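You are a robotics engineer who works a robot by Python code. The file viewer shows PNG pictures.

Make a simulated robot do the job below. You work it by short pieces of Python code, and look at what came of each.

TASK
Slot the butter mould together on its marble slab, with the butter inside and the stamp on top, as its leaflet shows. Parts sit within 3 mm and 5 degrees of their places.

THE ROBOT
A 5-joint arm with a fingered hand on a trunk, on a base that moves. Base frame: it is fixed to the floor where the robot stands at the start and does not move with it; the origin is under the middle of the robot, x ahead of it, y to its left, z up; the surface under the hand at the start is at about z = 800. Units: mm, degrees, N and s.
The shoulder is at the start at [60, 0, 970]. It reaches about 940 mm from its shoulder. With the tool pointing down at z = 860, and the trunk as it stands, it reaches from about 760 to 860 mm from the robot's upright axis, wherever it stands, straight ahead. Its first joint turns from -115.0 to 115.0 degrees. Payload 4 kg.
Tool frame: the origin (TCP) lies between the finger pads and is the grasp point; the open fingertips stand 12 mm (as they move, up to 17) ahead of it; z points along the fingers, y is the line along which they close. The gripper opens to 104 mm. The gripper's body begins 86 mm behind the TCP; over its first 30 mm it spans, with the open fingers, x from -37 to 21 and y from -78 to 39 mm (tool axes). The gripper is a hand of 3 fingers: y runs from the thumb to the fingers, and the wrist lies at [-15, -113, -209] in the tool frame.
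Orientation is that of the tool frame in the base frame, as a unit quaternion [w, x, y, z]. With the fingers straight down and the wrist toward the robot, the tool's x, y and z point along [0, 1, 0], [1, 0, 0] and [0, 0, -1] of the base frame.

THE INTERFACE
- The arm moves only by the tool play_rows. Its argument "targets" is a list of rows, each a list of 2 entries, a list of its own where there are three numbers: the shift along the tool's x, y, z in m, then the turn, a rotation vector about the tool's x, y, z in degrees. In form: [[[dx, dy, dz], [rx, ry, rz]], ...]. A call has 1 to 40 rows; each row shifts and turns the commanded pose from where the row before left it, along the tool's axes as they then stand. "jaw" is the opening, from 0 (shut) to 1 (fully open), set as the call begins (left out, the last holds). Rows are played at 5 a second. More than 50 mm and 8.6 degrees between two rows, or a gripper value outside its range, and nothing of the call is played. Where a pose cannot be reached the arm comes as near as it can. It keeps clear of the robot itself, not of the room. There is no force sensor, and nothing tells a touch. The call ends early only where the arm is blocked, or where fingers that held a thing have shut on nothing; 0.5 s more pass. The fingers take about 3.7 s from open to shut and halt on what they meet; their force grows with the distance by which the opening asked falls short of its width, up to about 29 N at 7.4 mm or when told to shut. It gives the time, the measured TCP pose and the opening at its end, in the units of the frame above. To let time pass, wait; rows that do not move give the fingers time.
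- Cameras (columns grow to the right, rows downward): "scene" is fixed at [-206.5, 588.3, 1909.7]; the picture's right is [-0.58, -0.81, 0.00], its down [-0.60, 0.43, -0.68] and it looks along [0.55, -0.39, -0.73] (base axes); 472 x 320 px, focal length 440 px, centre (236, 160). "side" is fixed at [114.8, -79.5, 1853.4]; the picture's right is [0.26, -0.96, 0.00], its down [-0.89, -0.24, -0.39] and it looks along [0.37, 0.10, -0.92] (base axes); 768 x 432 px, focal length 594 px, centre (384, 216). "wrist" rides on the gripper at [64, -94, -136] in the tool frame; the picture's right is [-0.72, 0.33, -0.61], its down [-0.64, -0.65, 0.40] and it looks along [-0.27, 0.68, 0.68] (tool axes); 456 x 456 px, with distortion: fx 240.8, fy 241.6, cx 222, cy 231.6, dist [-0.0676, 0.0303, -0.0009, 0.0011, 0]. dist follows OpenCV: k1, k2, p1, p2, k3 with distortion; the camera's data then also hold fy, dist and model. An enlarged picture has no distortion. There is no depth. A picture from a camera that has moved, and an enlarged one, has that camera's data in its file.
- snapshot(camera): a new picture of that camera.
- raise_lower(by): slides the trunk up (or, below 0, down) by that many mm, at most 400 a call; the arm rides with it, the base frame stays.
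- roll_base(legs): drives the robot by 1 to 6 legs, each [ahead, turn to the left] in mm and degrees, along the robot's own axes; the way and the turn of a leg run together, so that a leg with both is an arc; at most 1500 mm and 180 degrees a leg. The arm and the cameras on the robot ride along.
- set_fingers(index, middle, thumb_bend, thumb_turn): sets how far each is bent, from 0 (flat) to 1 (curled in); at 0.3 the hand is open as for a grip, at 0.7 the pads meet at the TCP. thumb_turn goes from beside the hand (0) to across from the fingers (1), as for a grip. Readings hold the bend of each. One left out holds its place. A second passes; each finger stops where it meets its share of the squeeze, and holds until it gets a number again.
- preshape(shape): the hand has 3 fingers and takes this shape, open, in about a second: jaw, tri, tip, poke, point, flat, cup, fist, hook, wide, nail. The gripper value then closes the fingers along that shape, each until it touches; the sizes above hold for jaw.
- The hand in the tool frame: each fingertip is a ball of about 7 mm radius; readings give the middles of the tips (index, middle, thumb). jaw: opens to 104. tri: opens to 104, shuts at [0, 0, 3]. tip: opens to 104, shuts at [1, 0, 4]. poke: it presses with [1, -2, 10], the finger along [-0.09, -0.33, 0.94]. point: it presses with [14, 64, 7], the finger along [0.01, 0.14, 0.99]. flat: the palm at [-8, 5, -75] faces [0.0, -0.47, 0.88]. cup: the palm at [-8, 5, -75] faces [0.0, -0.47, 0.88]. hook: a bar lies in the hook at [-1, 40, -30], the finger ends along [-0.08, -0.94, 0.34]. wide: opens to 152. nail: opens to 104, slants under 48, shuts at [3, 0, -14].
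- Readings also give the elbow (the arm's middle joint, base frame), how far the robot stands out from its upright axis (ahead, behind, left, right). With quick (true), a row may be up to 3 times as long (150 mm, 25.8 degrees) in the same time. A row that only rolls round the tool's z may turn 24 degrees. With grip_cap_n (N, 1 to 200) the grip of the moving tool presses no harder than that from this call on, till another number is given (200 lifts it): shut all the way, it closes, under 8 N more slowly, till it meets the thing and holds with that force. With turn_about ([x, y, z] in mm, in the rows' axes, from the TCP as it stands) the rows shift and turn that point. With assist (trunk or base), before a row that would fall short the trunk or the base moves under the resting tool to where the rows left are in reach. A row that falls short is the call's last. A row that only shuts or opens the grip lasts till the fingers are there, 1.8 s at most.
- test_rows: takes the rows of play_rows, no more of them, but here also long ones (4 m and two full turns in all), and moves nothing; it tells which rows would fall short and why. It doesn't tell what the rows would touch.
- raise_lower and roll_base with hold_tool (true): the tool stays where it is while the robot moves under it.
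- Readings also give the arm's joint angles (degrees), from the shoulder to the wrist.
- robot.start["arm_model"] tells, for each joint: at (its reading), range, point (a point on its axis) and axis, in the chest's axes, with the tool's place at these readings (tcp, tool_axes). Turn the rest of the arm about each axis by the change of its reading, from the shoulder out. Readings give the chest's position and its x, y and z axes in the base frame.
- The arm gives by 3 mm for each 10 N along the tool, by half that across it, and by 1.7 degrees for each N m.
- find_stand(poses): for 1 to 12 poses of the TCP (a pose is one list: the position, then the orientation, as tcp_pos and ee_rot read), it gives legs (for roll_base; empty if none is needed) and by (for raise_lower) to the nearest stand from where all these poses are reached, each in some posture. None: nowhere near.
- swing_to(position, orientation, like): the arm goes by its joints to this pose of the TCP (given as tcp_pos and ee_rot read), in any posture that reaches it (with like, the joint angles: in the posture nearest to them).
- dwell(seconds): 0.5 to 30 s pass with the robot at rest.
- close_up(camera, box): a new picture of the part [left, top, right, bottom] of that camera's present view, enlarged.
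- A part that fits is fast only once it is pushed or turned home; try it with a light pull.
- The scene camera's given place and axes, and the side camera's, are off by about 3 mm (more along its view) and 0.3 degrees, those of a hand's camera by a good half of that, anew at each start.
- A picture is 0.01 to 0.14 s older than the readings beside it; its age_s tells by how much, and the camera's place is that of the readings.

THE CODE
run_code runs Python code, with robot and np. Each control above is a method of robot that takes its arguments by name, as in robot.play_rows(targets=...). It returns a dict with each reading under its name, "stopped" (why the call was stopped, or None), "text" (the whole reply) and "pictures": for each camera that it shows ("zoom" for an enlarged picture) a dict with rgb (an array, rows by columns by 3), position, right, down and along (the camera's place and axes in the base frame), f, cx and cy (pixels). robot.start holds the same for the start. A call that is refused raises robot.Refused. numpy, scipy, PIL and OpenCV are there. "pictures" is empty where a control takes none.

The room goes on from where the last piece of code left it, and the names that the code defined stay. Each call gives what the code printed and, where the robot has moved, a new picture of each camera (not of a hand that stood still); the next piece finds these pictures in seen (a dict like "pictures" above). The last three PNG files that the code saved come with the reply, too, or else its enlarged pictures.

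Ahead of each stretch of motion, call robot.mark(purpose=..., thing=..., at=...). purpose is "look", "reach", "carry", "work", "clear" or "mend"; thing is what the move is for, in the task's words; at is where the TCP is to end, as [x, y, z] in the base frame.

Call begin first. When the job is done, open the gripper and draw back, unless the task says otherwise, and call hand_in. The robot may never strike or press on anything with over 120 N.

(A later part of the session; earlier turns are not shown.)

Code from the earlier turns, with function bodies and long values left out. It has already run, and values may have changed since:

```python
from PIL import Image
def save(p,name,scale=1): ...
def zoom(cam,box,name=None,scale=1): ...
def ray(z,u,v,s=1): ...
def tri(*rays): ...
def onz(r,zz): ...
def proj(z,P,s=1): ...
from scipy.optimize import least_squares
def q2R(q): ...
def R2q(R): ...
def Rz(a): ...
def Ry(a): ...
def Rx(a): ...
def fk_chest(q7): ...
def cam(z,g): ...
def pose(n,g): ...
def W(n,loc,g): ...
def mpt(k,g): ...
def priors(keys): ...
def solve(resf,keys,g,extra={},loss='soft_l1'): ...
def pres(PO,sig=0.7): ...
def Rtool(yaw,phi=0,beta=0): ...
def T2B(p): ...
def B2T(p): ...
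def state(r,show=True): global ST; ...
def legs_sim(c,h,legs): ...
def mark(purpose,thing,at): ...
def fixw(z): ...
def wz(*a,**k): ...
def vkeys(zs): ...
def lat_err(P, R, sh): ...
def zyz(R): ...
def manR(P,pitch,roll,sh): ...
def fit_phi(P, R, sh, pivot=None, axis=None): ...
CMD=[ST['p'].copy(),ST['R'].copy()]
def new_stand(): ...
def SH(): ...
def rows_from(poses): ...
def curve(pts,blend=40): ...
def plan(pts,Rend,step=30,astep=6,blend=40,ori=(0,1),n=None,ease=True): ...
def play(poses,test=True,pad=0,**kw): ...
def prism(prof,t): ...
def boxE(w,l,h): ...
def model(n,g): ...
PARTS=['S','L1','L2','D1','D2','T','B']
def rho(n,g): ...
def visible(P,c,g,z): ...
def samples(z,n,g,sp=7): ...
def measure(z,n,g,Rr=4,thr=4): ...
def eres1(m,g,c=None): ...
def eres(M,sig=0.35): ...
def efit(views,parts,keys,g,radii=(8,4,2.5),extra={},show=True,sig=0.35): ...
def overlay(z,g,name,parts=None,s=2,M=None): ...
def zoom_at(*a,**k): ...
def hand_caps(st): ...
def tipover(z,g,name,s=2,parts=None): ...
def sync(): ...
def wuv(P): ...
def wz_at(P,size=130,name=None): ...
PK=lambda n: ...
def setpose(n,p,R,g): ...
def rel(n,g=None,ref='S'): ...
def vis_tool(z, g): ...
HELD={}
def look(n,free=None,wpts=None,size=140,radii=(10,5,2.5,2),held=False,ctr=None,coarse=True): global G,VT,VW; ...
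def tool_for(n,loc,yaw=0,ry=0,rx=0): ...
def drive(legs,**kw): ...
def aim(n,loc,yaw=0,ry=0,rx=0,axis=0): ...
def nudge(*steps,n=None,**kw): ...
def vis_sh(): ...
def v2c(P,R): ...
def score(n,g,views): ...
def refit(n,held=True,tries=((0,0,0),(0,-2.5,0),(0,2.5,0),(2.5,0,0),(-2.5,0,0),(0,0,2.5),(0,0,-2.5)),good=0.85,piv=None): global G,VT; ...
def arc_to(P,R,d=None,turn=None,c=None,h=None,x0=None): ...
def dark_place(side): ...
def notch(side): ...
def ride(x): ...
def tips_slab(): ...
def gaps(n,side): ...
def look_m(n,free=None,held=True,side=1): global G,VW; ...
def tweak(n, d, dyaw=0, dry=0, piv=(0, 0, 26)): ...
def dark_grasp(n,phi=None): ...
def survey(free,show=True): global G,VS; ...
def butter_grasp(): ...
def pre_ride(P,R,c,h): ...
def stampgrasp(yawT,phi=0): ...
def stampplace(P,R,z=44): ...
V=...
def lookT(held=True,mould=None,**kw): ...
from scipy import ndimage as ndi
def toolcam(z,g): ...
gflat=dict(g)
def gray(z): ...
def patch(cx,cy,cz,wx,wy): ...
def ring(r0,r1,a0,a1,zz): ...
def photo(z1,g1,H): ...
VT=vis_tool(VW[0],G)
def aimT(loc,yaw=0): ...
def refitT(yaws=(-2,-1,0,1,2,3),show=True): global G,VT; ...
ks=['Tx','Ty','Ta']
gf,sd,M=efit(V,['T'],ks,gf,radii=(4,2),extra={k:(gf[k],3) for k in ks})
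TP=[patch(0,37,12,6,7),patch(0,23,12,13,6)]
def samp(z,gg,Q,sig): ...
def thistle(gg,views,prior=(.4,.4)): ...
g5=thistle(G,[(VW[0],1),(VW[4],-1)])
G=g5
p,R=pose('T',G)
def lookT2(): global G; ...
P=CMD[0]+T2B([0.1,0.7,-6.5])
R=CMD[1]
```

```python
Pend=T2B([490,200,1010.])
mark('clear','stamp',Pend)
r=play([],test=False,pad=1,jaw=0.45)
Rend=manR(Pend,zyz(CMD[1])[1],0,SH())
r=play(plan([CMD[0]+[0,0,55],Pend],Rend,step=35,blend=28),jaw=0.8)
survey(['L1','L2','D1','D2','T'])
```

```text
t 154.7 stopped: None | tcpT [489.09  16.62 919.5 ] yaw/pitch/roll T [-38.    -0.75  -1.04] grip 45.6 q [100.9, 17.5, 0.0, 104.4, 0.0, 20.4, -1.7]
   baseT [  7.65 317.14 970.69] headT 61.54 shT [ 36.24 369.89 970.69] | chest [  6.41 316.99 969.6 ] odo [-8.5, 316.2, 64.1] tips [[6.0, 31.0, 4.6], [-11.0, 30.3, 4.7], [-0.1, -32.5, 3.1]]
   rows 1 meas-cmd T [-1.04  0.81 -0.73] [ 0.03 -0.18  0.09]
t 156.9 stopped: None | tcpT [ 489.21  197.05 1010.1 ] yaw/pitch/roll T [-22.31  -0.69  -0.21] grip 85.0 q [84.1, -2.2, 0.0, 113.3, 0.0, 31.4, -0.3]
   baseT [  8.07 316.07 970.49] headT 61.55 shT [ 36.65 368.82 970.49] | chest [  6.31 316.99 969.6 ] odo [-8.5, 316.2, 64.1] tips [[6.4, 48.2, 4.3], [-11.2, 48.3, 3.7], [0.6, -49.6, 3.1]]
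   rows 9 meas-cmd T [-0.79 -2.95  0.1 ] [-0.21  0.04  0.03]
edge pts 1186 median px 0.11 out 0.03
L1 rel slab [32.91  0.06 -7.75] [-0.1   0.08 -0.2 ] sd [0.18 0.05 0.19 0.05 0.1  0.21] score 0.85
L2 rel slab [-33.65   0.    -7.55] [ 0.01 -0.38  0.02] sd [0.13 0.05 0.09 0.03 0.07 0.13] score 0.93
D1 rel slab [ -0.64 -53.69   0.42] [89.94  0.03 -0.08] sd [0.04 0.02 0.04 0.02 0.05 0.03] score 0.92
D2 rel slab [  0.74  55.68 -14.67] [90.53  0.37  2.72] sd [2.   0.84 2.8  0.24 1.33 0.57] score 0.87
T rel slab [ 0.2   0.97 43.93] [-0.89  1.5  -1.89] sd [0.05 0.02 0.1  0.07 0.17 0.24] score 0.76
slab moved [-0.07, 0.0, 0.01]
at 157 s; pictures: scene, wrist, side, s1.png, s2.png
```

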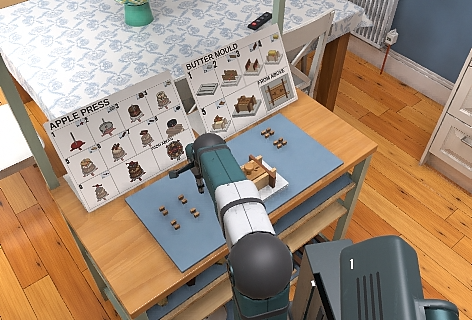

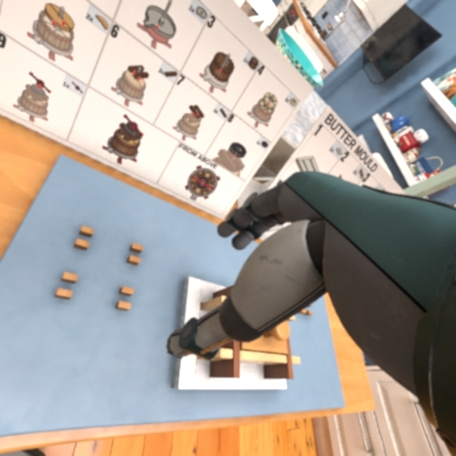

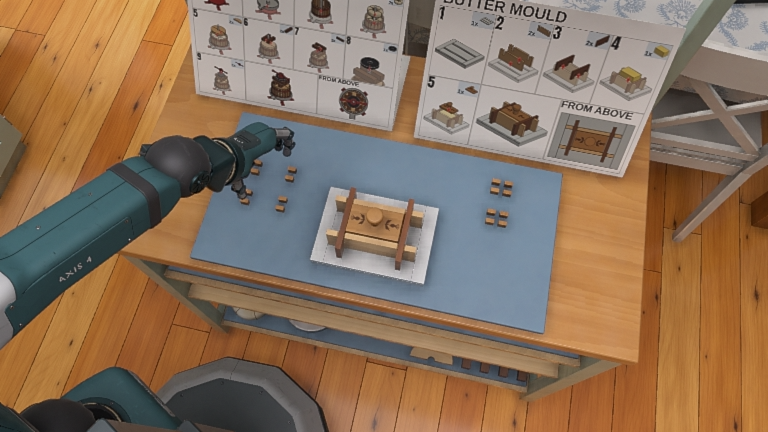

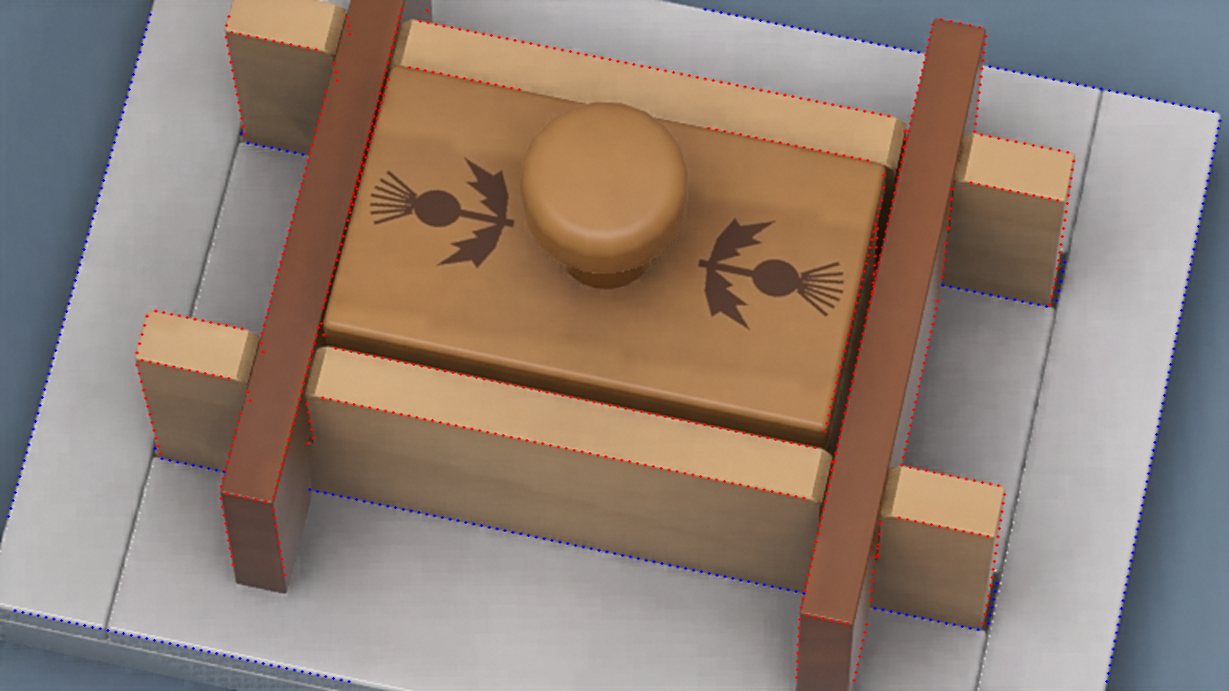

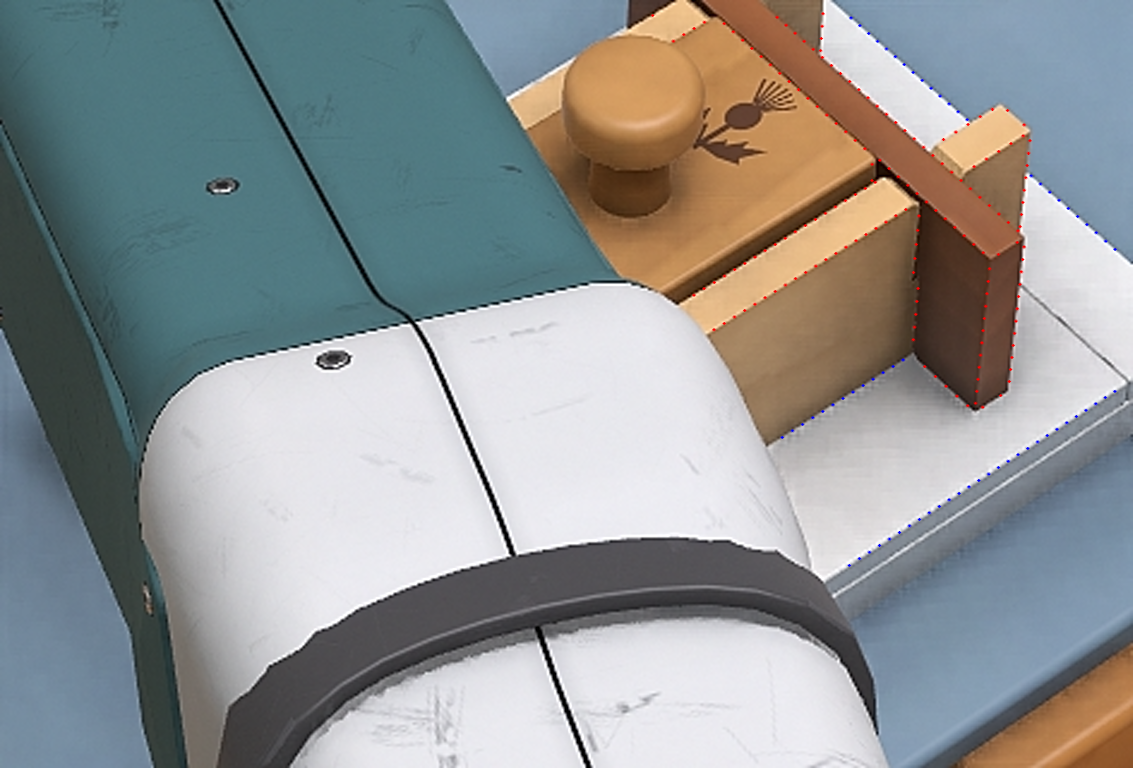

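```python
for n_ in ('L1','L2','D1','D2'): G.update({k:g5[k] for k in PK(n_)})
VF=[wz_at(W('S',[-45,30,25],G),130)]+VS
vk=vkeys(VF); ks=sum([PK(f) for f in ('L1','L2','D1','D2')],[])
ex={k:(0,1.5 if int(k[-1])<3 else .15) for k in vk}
G,sd,M=efit(VF,['S','L1','L2','D1'],vk,G,radii=(12,6,3),extra=ex)
ex.update({k:(G[k],5) for k in ks})
G,sd,M=efit(VF,['S','L1','L2','D1','D2'],vk+ks,G,radii=(4,2.5,2),extra=ex)
for f_ in ('L1','L2','D1','D2'): print(f_,*rel(f_),np.array([sd[k] for k in PK(f_)]),'%.2f'%score(f_,G,VF))
ps,Rs=pose('S',G); setpose('T',ps+Rs@np.array([0,0.8,44+G['SH']]),Rs@Rz(-0.7),G)
G=thistle(G,[(VS[0],1),(VS[0],-1),(VS[2],-1)],prior=(2,2))
overlay(VF[0],G,'a.png',s=2); overlay(VS[0],G,'b.png',s=1.6)
```

```text
edge pts 1180 median px 0.13 out 0.02
edge pts 1343 median px 0.12 out 0.02
L1 [32.96  0.06 -7.76] [-0.11  0.04 -0.22] [0.17 0.05 0.18 0.04 0.1  0.21] 0.87
L2 [-34.05  -0.    -7.59] [0.02 0.02 0.02] [0.11 0.04 0.07 0.02 0.04 0.11] 0.92
D1 [ -0.64 -53.69   0.41] [89.94  0.04 -0.08] [0.03 0.02 0.04 0.02 0.04 0.03] 0.92
D2 [-0.89 54.48  0.74] [90.15 -0.94 -0.03] [0.04 0.04 0.09 0.03 0.07 0.05] 0.76
thistle [-0.17  0.64 44.75] [ 0.18 -0.09  0.41] cost 101.9 in hand [-2.25 -1.4  40.32] score 0.57
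at 157 s; pictures: a.png, b.png
```

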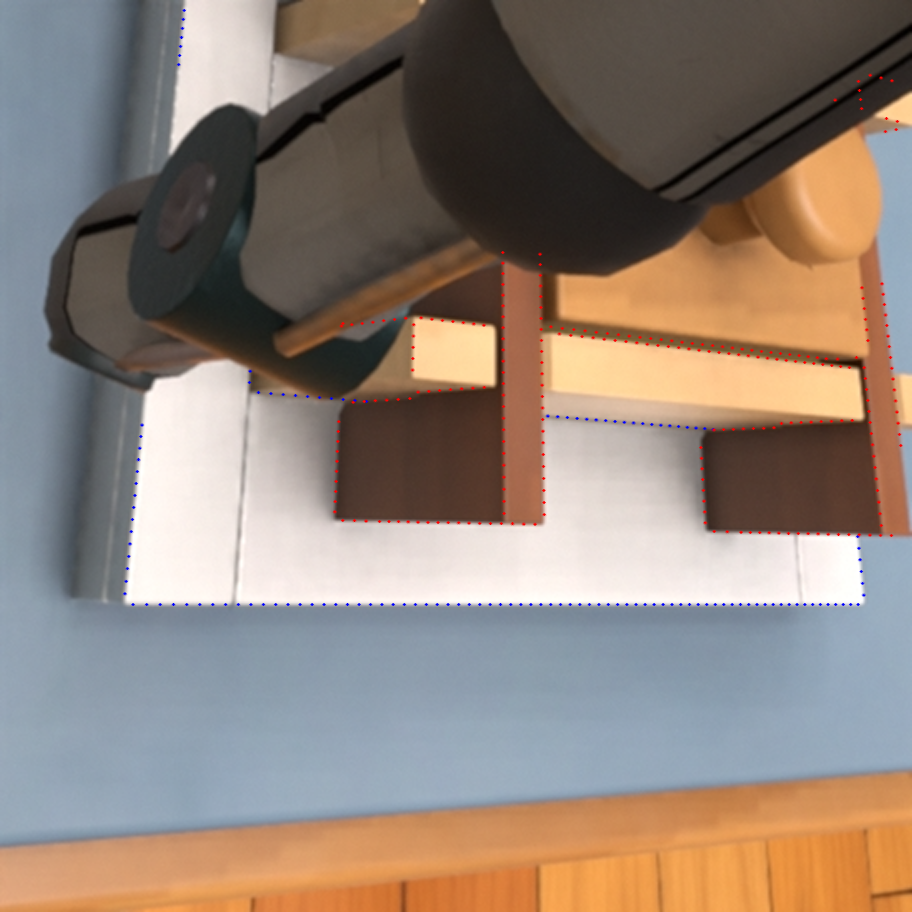

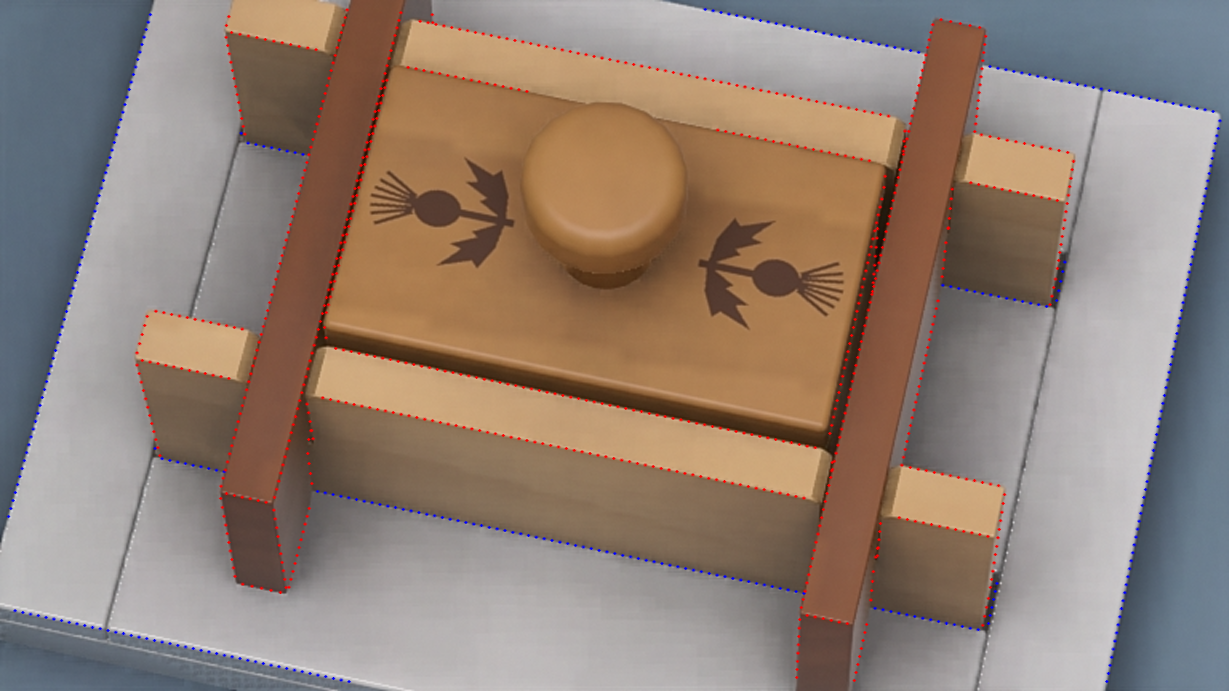

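Request:
hand_in()

```text
Handed in.
```

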